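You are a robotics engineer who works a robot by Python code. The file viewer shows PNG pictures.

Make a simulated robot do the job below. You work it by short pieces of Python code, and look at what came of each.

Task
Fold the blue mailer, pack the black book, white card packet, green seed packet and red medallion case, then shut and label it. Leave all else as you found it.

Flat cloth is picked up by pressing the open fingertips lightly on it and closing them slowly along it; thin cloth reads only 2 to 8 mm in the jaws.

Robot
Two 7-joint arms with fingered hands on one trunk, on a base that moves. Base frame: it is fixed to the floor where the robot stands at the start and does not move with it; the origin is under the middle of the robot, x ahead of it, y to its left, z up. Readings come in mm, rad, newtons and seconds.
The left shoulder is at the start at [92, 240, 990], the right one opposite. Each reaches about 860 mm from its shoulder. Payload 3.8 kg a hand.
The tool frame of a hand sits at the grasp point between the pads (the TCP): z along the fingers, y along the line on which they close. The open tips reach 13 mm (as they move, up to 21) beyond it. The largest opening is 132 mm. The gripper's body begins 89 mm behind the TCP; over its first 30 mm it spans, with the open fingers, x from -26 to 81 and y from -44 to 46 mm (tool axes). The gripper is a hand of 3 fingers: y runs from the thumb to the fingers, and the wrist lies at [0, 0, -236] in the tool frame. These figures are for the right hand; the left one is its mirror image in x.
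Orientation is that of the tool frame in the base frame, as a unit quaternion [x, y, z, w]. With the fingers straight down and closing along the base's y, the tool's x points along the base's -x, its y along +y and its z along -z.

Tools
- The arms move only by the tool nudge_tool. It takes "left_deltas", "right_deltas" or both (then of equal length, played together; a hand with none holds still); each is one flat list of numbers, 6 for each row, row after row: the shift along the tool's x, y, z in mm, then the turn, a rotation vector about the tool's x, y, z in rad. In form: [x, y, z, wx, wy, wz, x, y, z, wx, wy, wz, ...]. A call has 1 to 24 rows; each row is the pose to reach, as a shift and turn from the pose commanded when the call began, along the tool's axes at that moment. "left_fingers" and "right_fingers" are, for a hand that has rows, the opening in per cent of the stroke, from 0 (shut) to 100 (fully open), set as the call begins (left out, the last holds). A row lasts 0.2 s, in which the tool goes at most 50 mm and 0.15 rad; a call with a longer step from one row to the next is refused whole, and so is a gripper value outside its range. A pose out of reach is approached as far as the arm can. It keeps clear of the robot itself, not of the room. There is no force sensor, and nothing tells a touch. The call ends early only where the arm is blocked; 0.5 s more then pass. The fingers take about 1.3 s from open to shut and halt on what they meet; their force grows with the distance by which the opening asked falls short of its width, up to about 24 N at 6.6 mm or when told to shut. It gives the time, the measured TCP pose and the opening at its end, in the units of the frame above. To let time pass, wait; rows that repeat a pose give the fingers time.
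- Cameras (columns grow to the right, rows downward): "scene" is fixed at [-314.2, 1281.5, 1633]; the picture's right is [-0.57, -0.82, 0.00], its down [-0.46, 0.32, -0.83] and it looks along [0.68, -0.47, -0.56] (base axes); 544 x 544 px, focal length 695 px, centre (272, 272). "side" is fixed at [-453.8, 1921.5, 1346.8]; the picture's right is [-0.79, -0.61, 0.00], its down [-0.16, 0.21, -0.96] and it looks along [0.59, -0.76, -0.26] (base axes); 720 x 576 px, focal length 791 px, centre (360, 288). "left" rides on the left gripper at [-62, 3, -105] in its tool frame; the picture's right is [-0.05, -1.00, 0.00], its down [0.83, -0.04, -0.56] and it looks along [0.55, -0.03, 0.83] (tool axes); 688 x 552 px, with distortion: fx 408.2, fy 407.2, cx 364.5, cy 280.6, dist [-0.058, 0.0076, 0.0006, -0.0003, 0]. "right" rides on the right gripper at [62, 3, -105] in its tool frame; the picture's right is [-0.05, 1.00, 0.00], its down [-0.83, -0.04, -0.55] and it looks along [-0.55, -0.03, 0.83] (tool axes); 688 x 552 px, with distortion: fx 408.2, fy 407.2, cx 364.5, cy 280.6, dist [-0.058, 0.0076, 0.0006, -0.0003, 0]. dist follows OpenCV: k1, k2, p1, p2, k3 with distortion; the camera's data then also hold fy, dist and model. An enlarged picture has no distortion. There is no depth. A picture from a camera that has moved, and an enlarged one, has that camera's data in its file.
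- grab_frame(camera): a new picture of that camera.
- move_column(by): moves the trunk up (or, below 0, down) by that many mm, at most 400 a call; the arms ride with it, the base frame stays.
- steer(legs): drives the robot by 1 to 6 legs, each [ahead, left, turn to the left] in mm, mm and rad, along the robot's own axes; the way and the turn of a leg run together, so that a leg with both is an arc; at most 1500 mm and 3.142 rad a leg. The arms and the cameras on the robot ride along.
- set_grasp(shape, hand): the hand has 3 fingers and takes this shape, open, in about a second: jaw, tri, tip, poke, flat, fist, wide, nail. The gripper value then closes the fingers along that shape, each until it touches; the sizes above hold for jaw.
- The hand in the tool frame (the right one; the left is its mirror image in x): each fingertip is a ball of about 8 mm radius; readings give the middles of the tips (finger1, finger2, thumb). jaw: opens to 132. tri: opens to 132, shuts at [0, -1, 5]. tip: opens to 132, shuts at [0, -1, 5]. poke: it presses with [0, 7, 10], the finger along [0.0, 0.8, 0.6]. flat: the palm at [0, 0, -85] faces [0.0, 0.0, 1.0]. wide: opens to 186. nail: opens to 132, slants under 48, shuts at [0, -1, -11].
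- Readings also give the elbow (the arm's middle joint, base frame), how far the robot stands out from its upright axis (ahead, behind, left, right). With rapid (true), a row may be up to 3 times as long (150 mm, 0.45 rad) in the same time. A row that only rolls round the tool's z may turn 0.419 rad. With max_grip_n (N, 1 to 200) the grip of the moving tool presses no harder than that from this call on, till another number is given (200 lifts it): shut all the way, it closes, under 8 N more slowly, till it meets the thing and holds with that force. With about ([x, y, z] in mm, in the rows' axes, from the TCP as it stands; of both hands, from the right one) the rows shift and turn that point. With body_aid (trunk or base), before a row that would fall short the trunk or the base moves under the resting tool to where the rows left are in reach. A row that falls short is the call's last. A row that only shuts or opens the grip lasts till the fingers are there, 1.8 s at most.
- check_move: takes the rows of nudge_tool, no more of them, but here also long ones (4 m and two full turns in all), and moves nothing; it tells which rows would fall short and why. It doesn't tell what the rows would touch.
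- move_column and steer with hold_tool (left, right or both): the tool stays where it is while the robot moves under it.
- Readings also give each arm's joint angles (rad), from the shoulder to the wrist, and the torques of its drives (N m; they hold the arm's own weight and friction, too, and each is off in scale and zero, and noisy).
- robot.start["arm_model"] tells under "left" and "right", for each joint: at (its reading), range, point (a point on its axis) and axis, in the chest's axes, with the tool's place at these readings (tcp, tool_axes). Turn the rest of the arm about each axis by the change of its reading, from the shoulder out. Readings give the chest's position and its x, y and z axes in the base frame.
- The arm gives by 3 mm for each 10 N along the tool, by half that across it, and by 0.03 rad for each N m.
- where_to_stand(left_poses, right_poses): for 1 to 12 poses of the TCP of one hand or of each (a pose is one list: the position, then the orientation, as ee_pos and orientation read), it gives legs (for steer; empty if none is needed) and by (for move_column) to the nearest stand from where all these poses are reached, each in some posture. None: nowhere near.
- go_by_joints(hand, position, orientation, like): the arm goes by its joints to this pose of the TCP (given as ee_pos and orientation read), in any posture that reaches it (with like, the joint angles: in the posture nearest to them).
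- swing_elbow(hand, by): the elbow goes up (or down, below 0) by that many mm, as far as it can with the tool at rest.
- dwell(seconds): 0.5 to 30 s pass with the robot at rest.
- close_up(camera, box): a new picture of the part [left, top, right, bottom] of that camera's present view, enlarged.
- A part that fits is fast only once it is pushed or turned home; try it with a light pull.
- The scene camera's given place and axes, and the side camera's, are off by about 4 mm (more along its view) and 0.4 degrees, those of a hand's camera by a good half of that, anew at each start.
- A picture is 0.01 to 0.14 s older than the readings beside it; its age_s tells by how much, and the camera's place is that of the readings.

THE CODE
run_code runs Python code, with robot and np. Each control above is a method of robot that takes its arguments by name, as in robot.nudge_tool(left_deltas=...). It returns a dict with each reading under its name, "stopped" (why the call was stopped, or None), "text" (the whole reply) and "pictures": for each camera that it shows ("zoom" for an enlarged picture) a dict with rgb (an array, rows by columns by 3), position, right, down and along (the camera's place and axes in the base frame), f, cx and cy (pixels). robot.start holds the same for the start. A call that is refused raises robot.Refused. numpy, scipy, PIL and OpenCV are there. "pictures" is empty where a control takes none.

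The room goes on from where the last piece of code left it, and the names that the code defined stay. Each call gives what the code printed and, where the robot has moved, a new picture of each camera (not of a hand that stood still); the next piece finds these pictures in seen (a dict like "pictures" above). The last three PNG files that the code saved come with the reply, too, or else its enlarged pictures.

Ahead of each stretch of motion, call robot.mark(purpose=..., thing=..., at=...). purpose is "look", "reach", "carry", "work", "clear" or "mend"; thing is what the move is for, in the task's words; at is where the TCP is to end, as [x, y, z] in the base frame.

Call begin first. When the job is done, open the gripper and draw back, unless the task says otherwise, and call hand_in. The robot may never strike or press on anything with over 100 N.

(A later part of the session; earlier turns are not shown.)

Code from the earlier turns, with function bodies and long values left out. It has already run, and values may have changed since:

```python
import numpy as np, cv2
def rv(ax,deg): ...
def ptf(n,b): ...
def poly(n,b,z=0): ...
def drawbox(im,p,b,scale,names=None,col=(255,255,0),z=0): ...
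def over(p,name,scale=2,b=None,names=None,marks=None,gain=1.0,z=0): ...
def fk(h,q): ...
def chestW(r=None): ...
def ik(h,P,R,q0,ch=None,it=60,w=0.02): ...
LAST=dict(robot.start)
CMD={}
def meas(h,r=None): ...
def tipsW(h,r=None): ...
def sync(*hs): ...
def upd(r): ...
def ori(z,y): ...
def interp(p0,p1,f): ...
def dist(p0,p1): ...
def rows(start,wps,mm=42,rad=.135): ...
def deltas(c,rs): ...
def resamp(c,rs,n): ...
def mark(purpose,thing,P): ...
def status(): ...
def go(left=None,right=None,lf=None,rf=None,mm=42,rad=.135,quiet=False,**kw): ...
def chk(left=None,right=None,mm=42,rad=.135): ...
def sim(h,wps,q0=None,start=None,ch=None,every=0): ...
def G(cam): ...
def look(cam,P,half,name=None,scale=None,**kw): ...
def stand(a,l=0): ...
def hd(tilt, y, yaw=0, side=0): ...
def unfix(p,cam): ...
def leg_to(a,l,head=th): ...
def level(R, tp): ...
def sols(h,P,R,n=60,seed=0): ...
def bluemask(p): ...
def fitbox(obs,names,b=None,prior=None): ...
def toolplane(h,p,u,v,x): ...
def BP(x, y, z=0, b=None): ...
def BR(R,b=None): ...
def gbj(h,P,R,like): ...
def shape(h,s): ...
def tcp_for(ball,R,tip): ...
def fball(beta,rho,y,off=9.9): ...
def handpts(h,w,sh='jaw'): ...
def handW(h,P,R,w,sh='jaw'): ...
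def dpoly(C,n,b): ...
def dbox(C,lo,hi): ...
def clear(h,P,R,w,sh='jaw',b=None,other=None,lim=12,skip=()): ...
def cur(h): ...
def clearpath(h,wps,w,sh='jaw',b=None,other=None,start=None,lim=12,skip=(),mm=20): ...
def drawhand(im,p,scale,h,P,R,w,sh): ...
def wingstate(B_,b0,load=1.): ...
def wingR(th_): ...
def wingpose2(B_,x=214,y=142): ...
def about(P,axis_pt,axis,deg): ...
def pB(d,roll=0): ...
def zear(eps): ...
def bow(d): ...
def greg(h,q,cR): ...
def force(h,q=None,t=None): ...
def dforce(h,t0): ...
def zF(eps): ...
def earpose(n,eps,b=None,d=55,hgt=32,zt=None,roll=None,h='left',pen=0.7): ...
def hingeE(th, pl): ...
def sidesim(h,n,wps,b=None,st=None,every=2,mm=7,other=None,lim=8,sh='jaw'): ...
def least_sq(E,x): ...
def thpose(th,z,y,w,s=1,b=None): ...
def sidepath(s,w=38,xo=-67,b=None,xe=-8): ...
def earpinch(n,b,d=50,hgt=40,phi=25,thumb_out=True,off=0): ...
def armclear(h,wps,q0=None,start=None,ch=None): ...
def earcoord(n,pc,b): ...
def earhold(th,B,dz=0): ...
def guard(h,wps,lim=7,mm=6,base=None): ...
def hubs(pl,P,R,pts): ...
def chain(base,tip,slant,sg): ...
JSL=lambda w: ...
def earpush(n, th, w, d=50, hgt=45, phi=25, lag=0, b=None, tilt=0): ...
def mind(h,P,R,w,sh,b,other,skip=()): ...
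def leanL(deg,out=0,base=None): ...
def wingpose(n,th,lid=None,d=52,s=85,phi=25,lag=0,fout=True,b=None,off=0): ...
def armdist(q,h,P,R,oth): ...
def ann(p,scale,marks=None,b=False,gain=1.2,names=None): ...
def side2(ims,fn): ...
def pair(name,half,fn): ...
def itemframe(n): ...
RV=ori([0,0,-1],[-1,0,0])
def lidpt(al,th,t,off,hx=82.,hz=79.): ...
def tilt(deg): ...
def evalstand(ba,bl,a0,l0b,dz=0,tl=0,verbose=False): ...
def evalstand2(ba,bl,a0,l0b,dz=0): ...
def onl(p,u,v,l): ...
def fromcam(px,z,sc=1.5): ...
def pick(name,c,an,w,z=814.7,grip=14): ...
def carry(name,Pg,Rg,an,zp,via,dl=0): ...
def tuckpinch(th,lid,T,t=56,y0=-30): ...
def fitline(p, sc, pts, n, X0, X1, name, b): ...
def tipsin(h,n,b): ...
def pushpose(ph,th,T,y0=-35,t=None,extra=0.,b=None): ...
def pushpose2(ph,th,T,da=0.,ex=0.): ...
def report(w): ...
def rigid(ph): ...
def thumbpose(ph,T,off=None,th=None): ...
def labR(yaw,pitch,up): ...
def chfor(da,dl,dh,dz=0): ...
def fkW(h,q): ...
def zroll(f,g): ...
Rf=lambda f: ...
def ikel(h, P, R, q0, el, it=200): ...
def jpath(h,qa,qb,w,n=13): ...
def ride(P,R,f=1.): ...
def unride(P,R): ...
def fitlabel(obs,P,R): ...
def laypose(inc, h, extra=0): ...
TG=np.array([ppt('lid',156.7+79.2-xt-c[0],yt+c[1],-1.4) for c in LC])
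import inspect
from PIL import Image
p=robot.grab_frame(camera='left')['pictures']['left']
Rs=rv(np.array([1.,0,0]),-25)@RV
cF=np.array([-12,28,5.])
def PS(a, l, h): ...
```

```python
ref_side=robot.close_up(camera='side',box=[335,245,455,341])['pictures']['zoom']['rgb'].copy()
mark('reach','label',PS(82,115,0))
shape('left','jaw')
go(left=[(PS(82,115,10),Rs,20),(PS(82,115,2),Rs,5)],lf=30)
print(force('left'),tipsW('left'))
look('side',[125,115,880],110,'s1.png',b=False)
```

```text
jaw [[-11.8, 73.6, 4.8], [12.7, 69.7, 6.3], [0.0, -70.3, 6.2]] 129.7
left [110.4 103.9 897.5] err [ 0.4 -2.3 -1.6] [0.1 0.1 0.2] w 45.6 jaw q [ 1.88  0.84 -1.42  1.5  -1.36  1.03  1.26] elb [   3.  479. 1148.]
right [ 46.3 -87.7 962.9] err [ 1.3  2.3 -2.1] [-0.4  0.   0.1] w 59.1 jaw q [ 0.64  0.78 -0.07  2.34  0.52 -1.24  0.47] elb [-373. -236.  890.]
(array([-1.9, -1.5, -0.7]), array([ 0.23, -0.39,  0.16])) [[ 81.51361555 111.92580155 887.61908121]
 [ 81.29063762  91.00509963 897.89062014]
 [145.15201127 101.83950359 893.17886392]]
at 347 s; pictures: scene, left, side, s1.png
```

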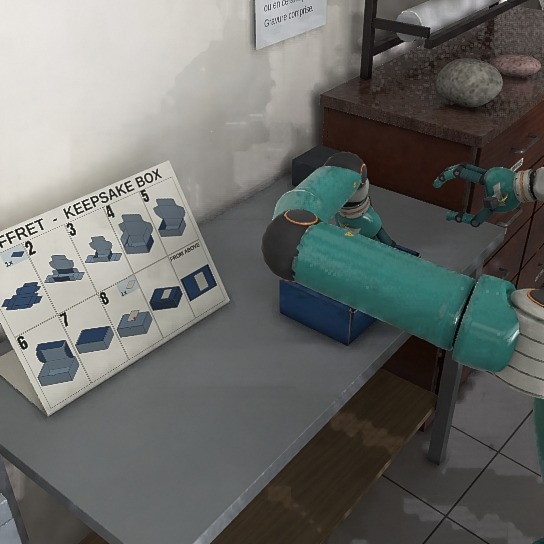

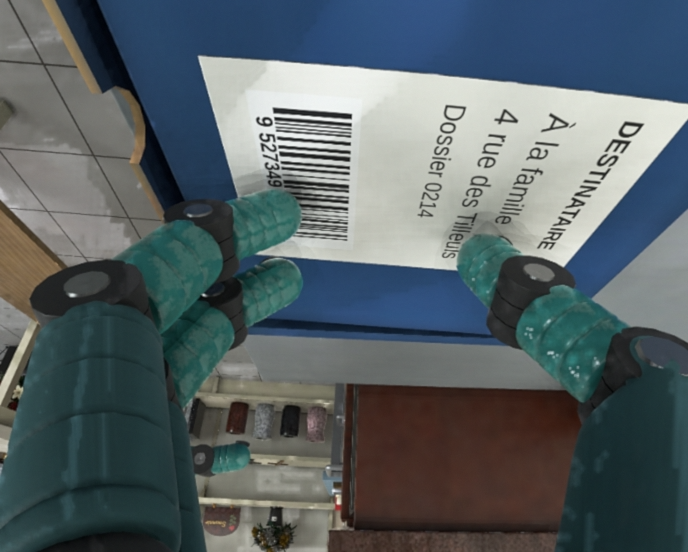

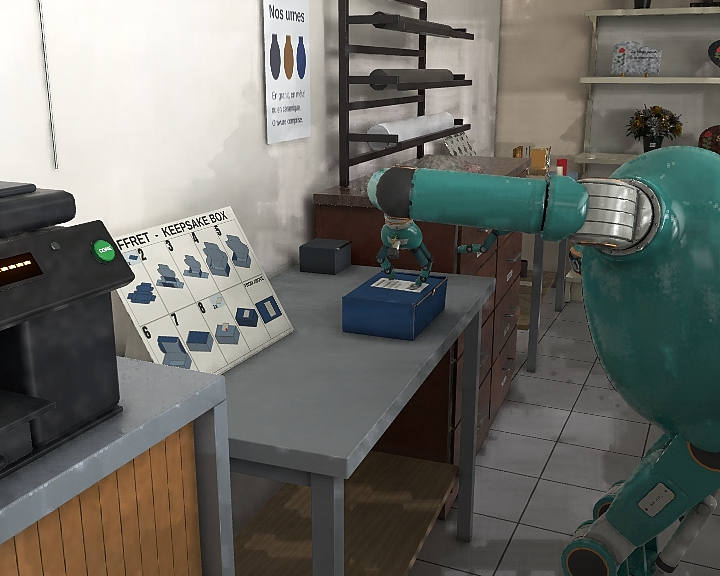

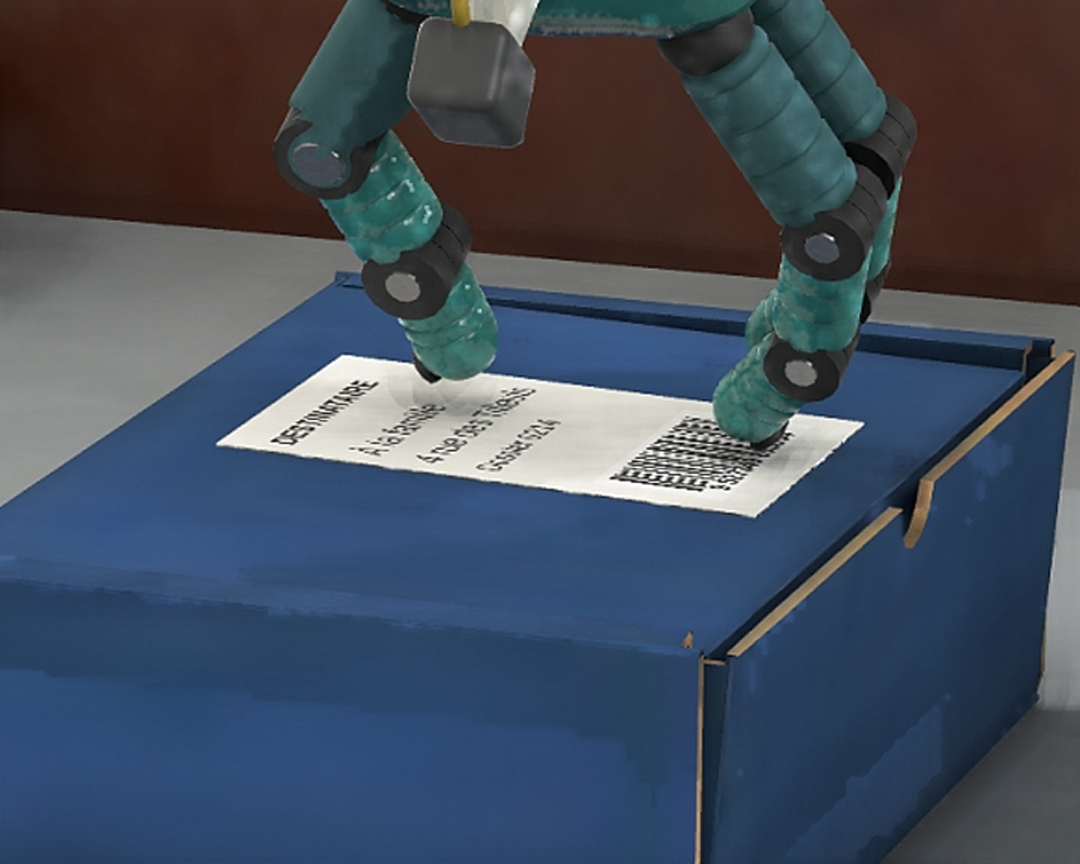

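```python
cF=np.array([-12,73.5,5.])
chk(left=[(PS(84,115,10),Rs),(PS(84,115,-1),Rs),(PS(168,115,-1),Rs)])
```

```text
every row is in reach
left fingertips at the last pose, as now bent (base frame): [[612.0, 521.0, 888.0], [619.0, 500.0, 897.0], [677.0, 529.0, 892.0]]
at 347 s; pictures: scene, side
```

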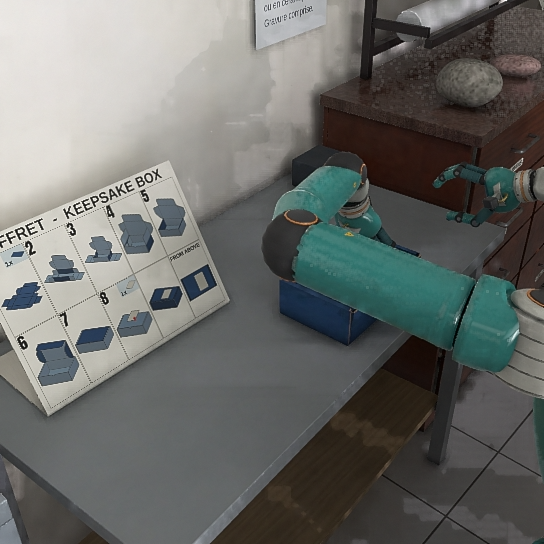

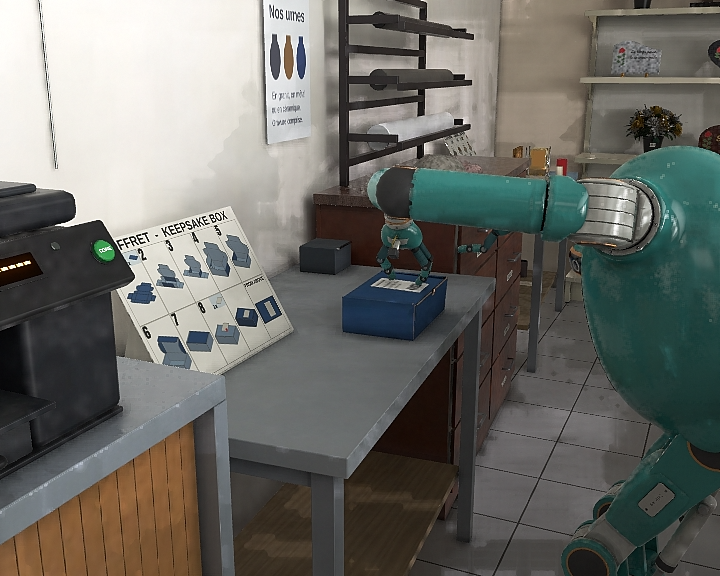

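```python
mark('reach','label',PS(84,116,0))
P0=CMD['left'][0]
go(left=[(P0+np.array([10,0,11.]),Rs),(PS(84,116,11),Rs,14),(PS(84,116,0),Rs,5)],lf=100)
print(force('left'),tipsW('left'))
look('side',[125,115,880],110,'s1.png',b=False)
```

```text
left [158.  105.  896.1] err [ 0.5 -2.2 -1. ] [0.1 0.1 0.2] w 132.0 jaw q [ 1.87  0.77 -1.39  1.26 -1.3   1.09  1.08] elb [   4.  461. 1137.]
right [ 46.4 -87.8 962.8] err [ 1.4  2.2 -2.2] [-0.2  0.1  0.1] w 59.1 jaw q [ 0.64  0.78 -0.07  2.34  0.52 -1.24  0.47] elb [-373. -236.  890.]
(array([-1.5, -2.3, -0.7]), array([ 0.38, -0.41,  0.21])) [[ 84.05482742 113.85939771 886.0469081 ]
 [ 84.2334495   92.31788474 896.16576739]
 [232.39616199 103.45261559 892.62621987]]
at 349 s; pictures: scene, left, side, s1.png
```

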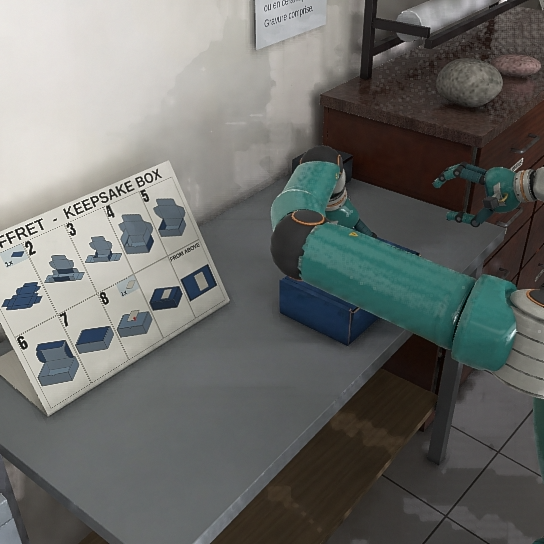

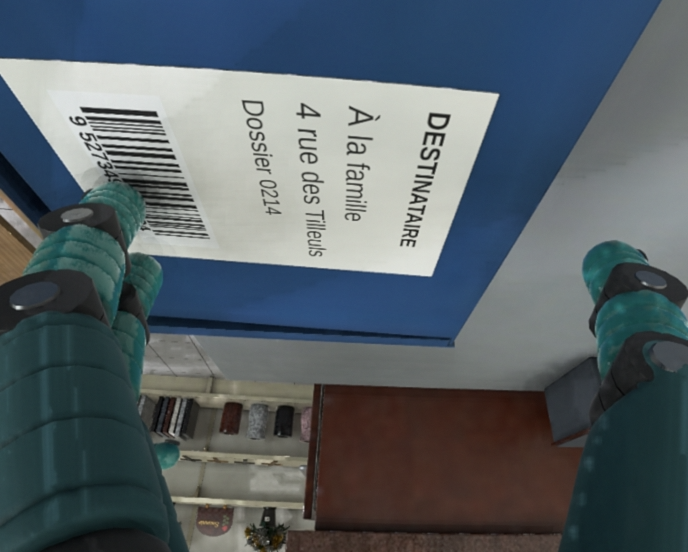

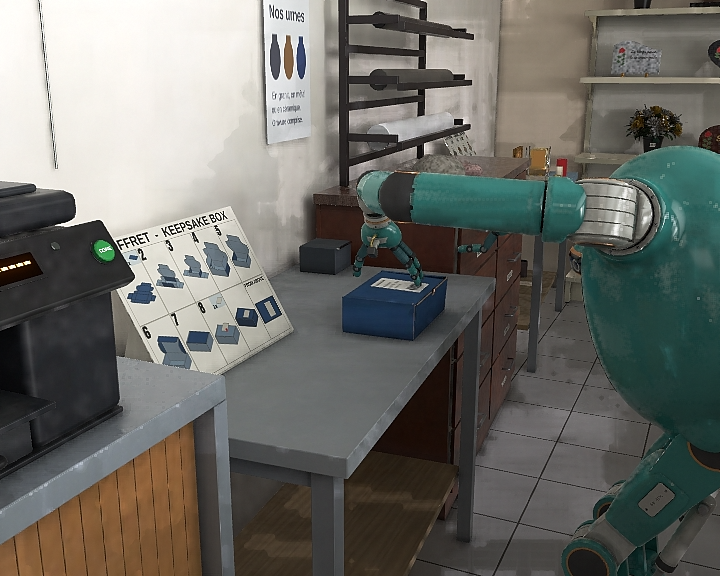

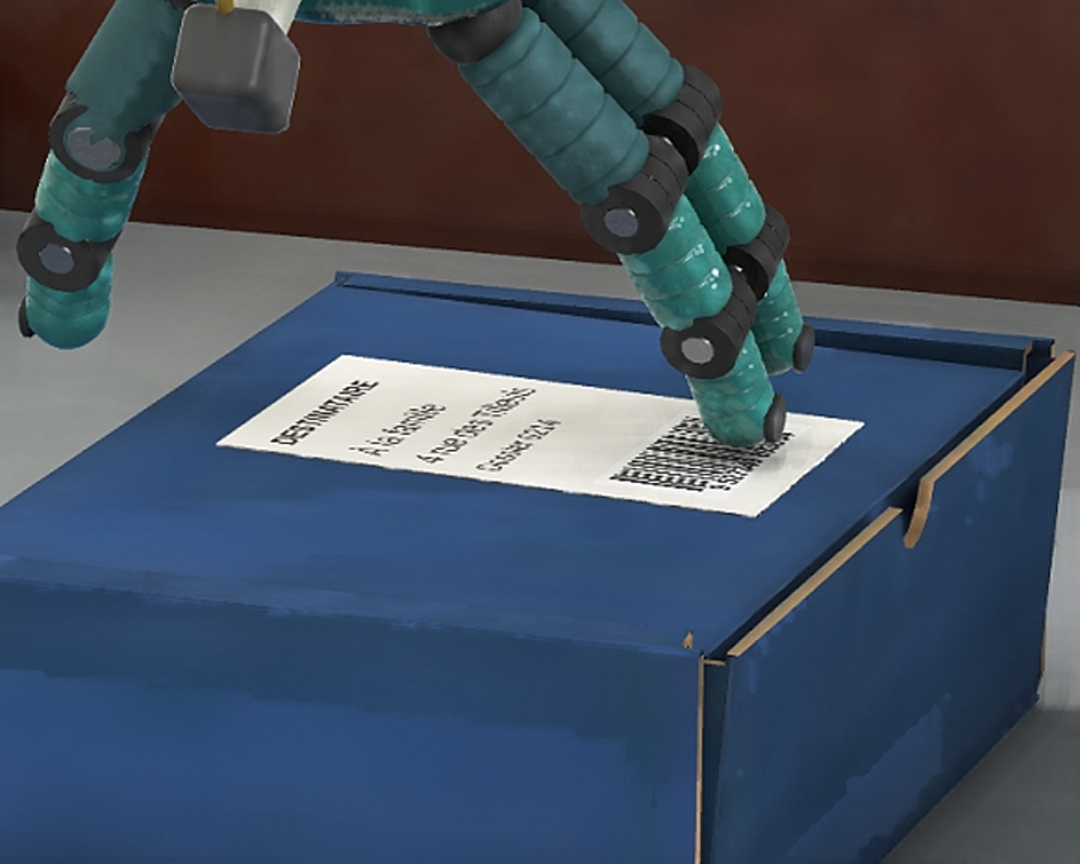

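```python
mark('work','label',PS(96,116,-4))
P0=CMD['left'][0].copy()
go(left=[(P0+np.array([0,0,-4.5]),Rs,2.5),(P0+np.array([12,0,-4.3]),Rs,4)])
print(force('left'),tipsW('left'))
look('side',[125,115,880],110,'s1.png',b=False)
```

```text
left [168.  106.2 893.9] err [-1.5 -1.1  1.1] [0.2 0.5 0.1] w 131.5 jaw q [ 1.86  0.74 -1.38  1.19 -1.28  1.11  1.03] elb [   6.  453. 1131.]
right [ 46.2 -87.6 963. ] err [ 1.2  2.4 -2. ] [-0.2  0.1  0.1] w 59.1 jaw q [ 0.64  0.78 -0.07  2.34  0.52 -1.24  0.47] elb [-371. -236.  888.]
(array([ 0.5, -2.2, -1.9]), array([ 0.5 , -0.3 , -0.05])) [[ 93.27540587 114.63647645 885.37707129]
 [ 94.18034092  93.59550997 894.42521046]
 [242.33257193 104.52256111 889.92898984]]
at 351 s; pictures: scene, left, side, s1.png
```

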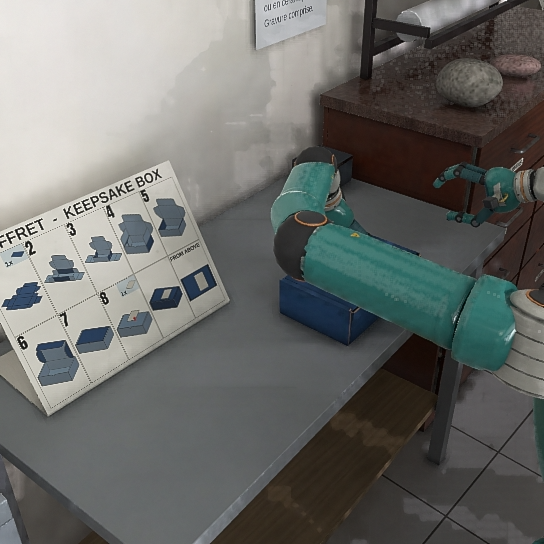

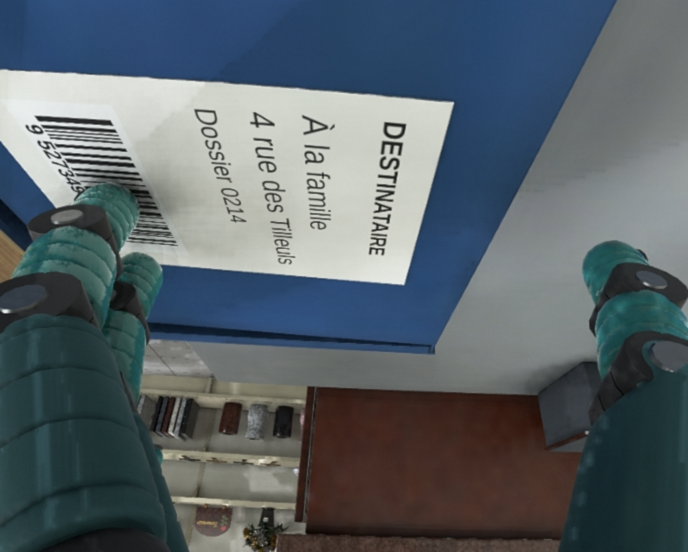

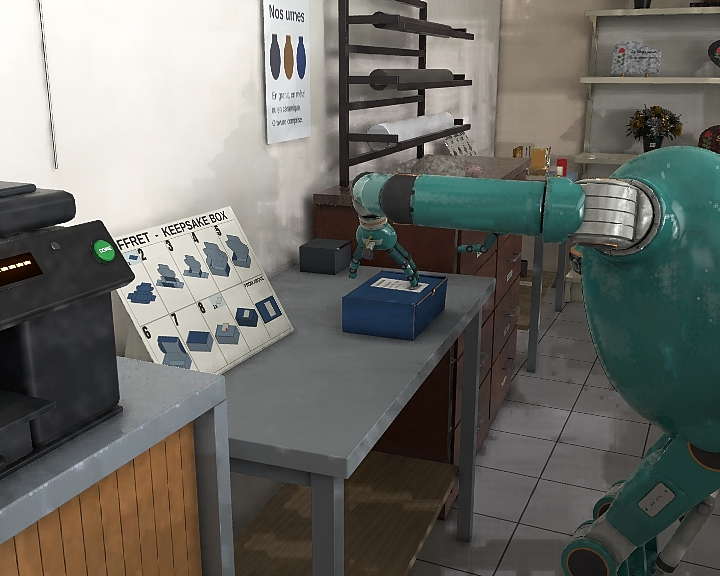

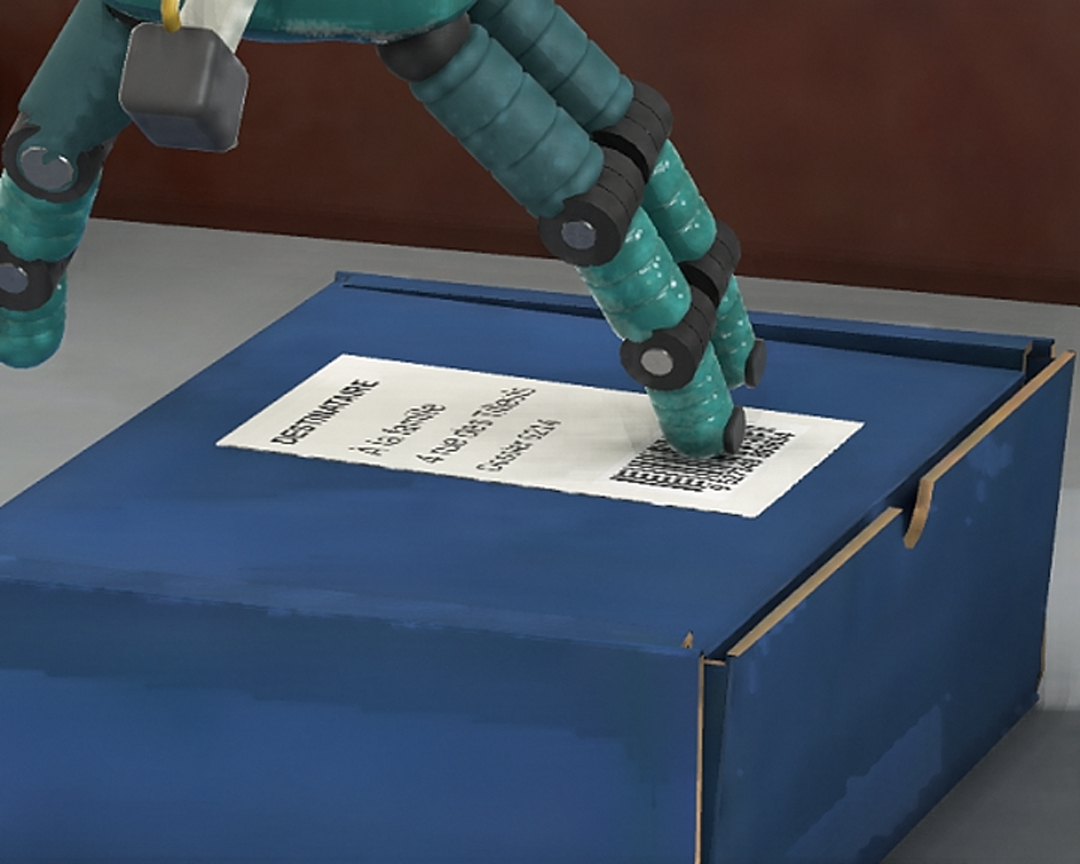

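```python
P0=CMD['left'][0].copy()
Pend=P0+np.array([76,0,1.5])
mark('work','label',Pend)
go(left=[(Pend,Rs,13)])
print(force('left'),tipsW('left'))
look('side',[125,115,880],110,'s1.png',b=False)
back=[(Pend+np.array([-2,8,25]),Rs,25),(np.array([200,170,965.]),Rs),(np.array([70,330,1000.]),Rs)]
print(armclear('left',back))
```

```text
left [243.  107.3 894.7] err [-2.5  0.1  0.4] [0.  0.7 0. ] w 131.7 jaw q [ 1.89  0.48 -1.32  0.51 -1.19  1.28  0.62] elb [  -3.  368. 1119.]
right [ 45.9 -87.6 963. ] err [ 0.9  2.4 -2. ] [-0.4  0.   0.1] w 59.1 jaw q [ 0.64  0.78 -0.08  2.34  0.52 -1.24  0.47] elb [-371. -236.  888.]
(array([ 3.4, -2.6, -3.7]), array([ 0.61, -0.38, -0.02])) [[167.76815789 115.74222762 885.33880389]
 [169.20919443  94.83438496 895.61574549]
 [317.34963834 105.59333928 890.38566141]]
arm-cabinet (np.float64(509.0), array([244., 115., 919.]), array([-1.000e+00,  3.880e+02,  1.132e+03])) worst 0.0 margins [1.05 0.95 1.24 0.57 1.66 0.72 1.96] q [ 1.84  1.55 -1.25  1.94 -1.1   1.22  1.03]
[ 1.83674218  1.55067235 -1.24527244  1.9431169  -1.09957789  1.21621989
  1.02928473]
at 352 s; pictures: scene, left, side, s1.png
```

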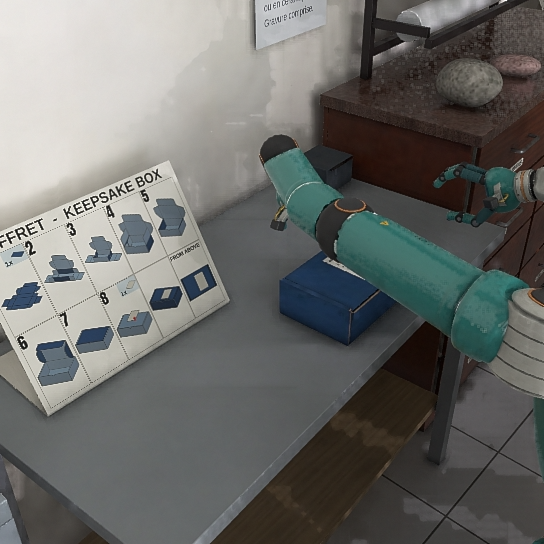

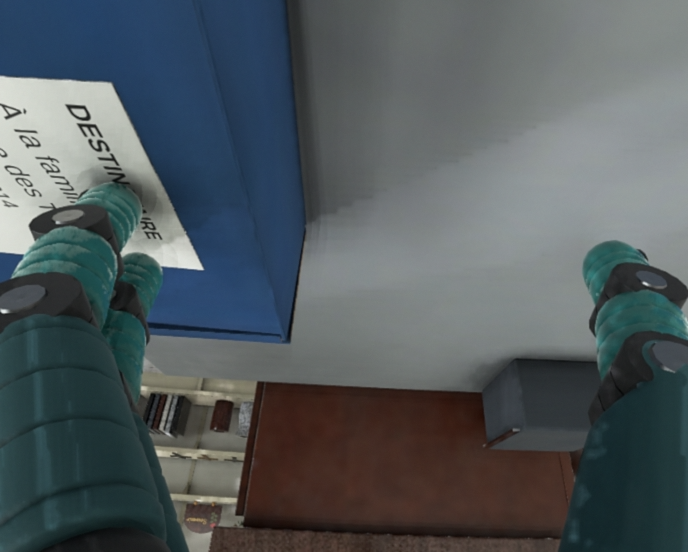

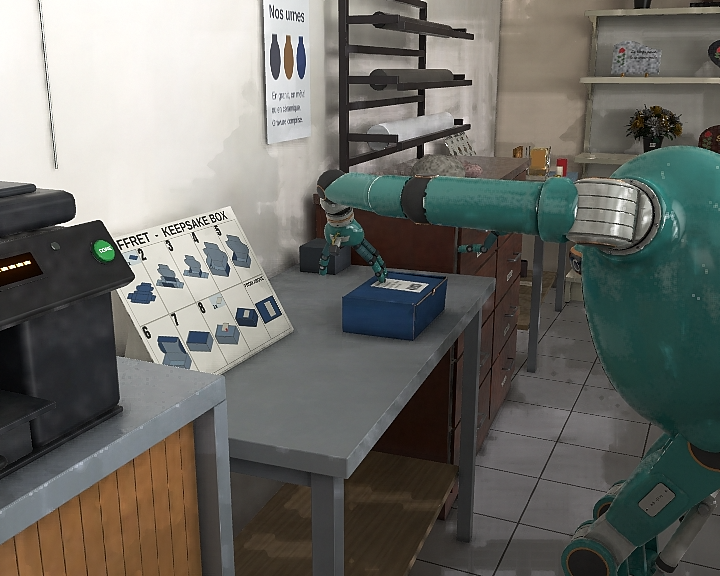

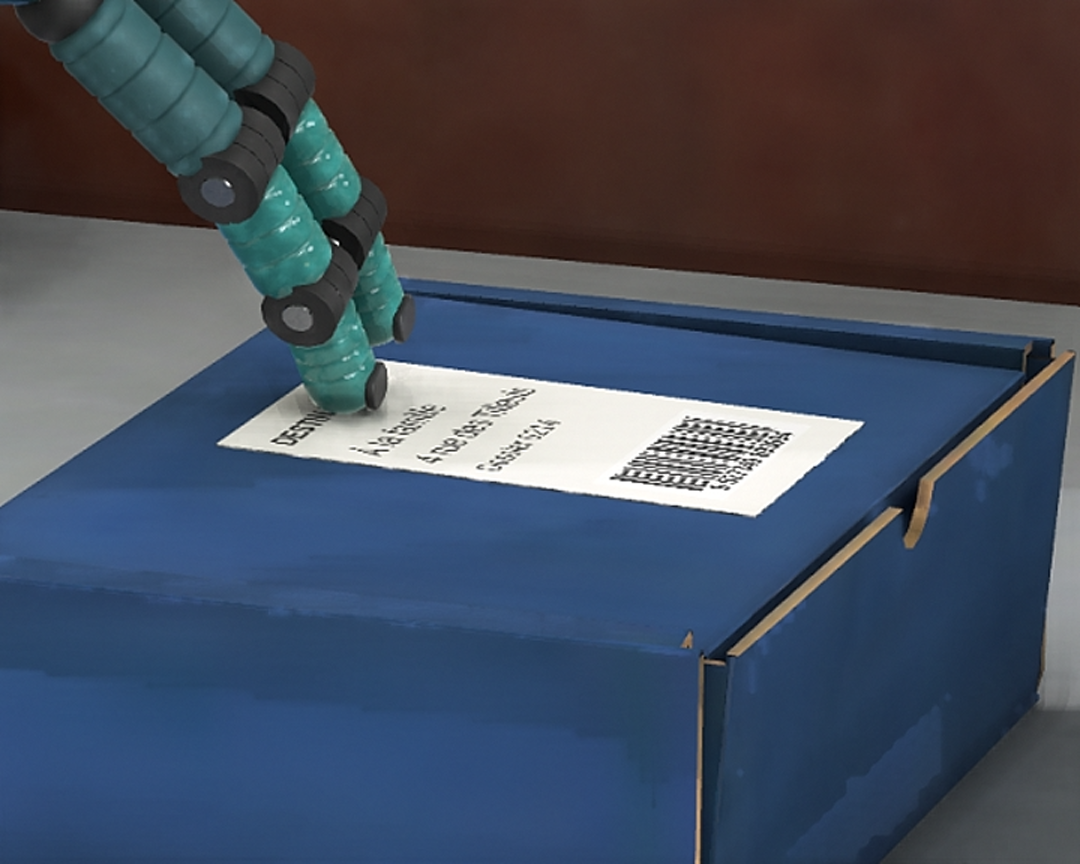

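```python
back=[(Pend+np.array([-4,8,25]),Rs,25),(np.array([190,175,960.]),Rs),(np.array([70,310,985.]),Rs)]
mark('clear','blue mailer',back[-1][0])
go(left=back,right=[(CMD['right'][0]+np.array([0,0,20.]),CMD['right'][1],5)],rf=100)
look('side',[125,125,860],150,'s1.png',b=False)
look('scene',[125,125,860],170,'s2.png',b=False)
```

```text
left [ 68.5 308.7 986.6] err [-1.5 -1.3  1.6] [ 0.1 -0.   0.2] w 131.8 jaw q [ 1.81  1.49 -1.25  1.95 -1.15  1.18  1.09] elb [ -87.  665. 1197.]
right [ 45.8 -88.5 983.6] err [ 0.8  1.5 -1.4] [-0.2  0.1  0.1] w 131.7 jaw q [ 0.68  0.81 -0.06  2.35  0.56 -1.28  0.49] elb [-364. -242.  905.]
at 356 s; pictures: scene, right, left, side, s1.png, s2.png
```

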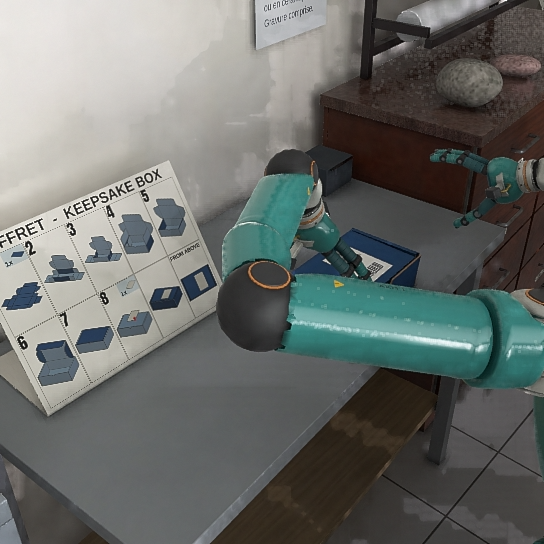

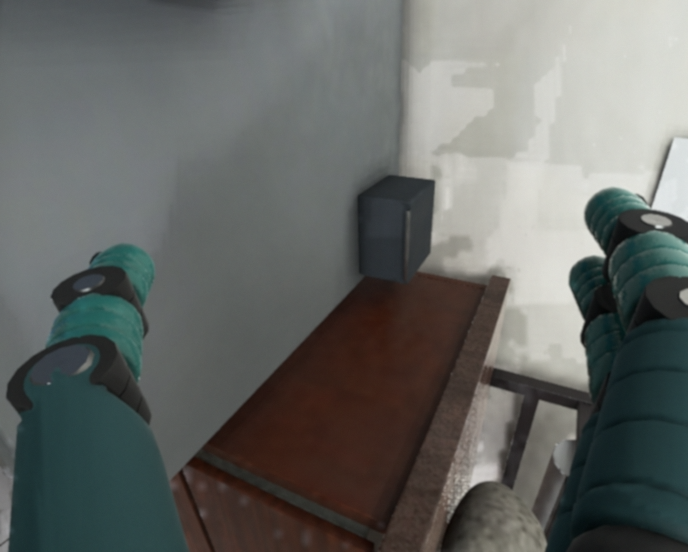

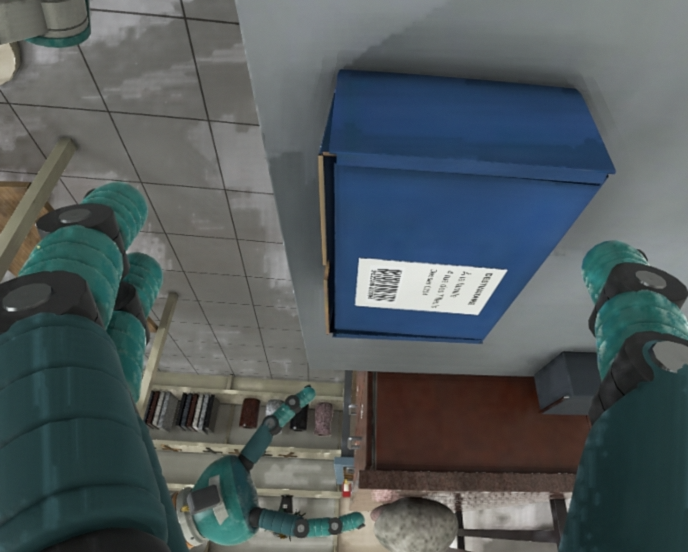

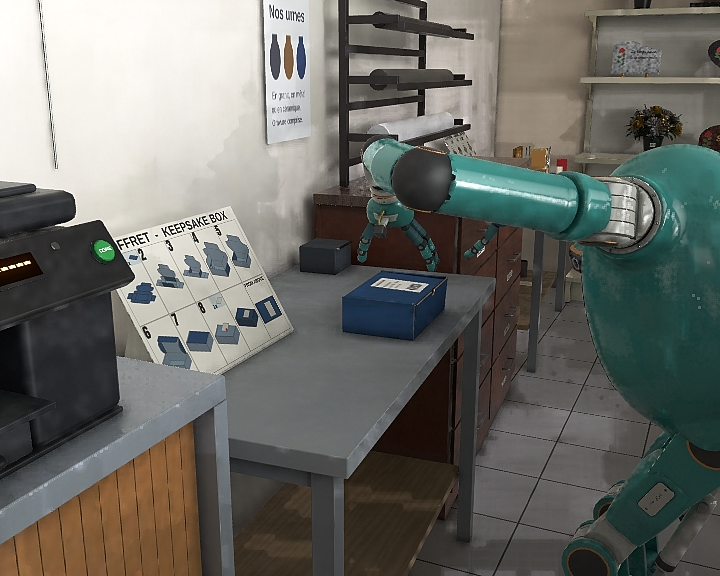

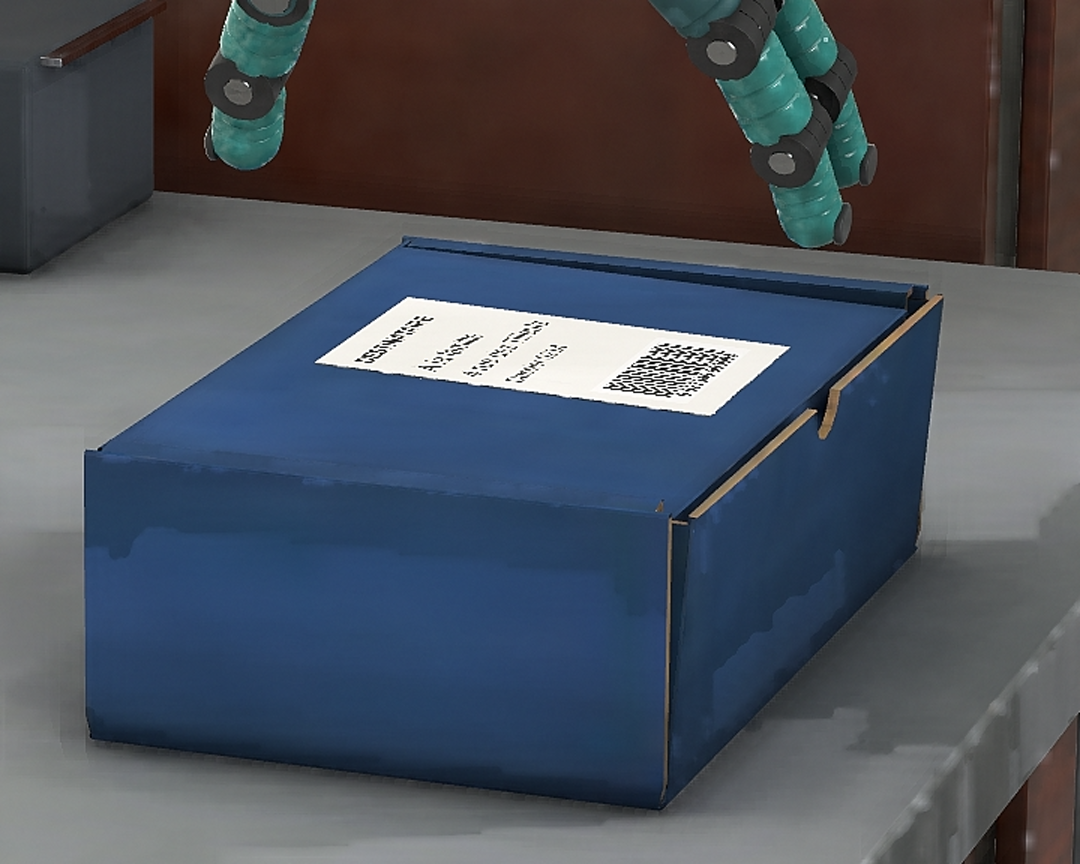

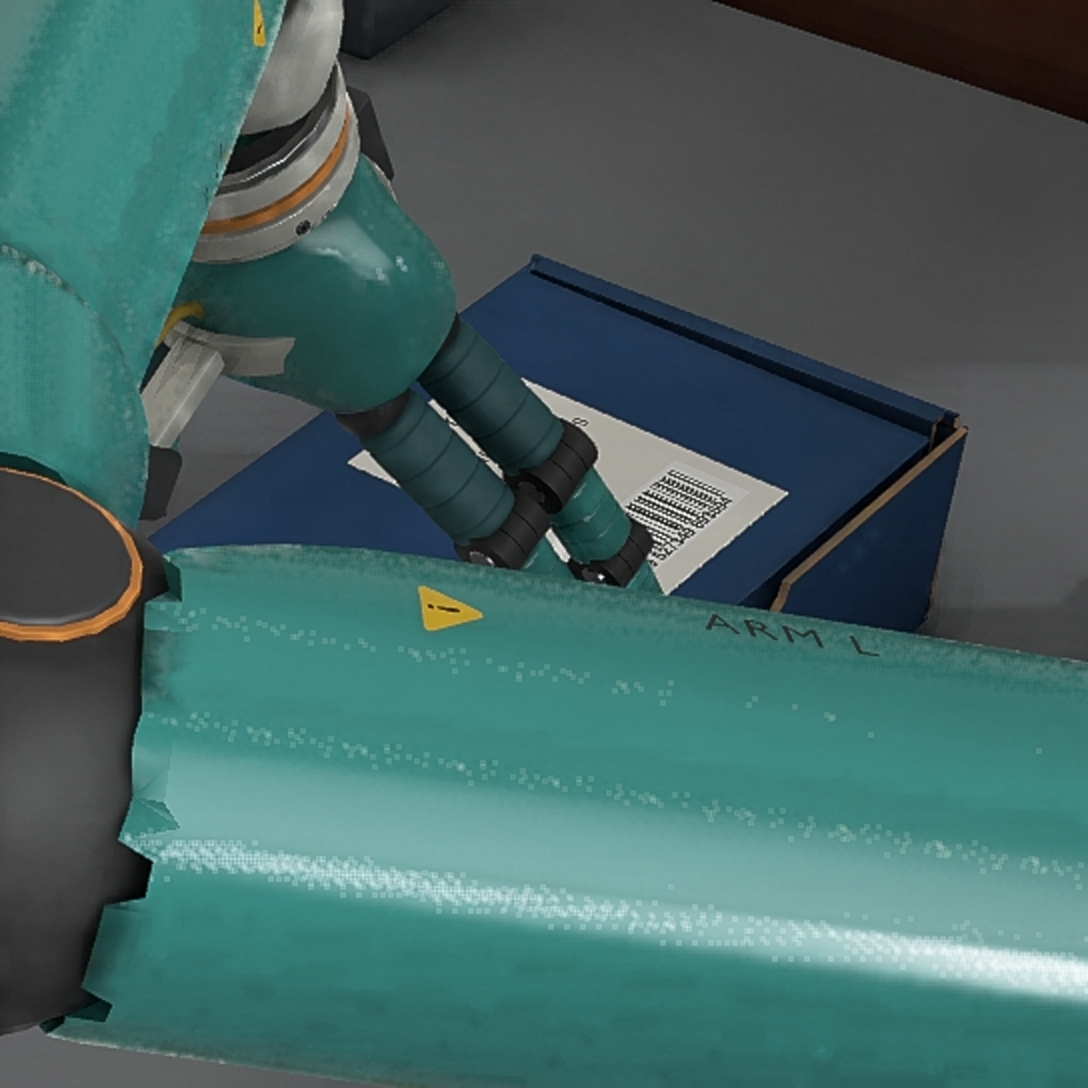

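Request:
hand_in()

```text
Handed in.
```

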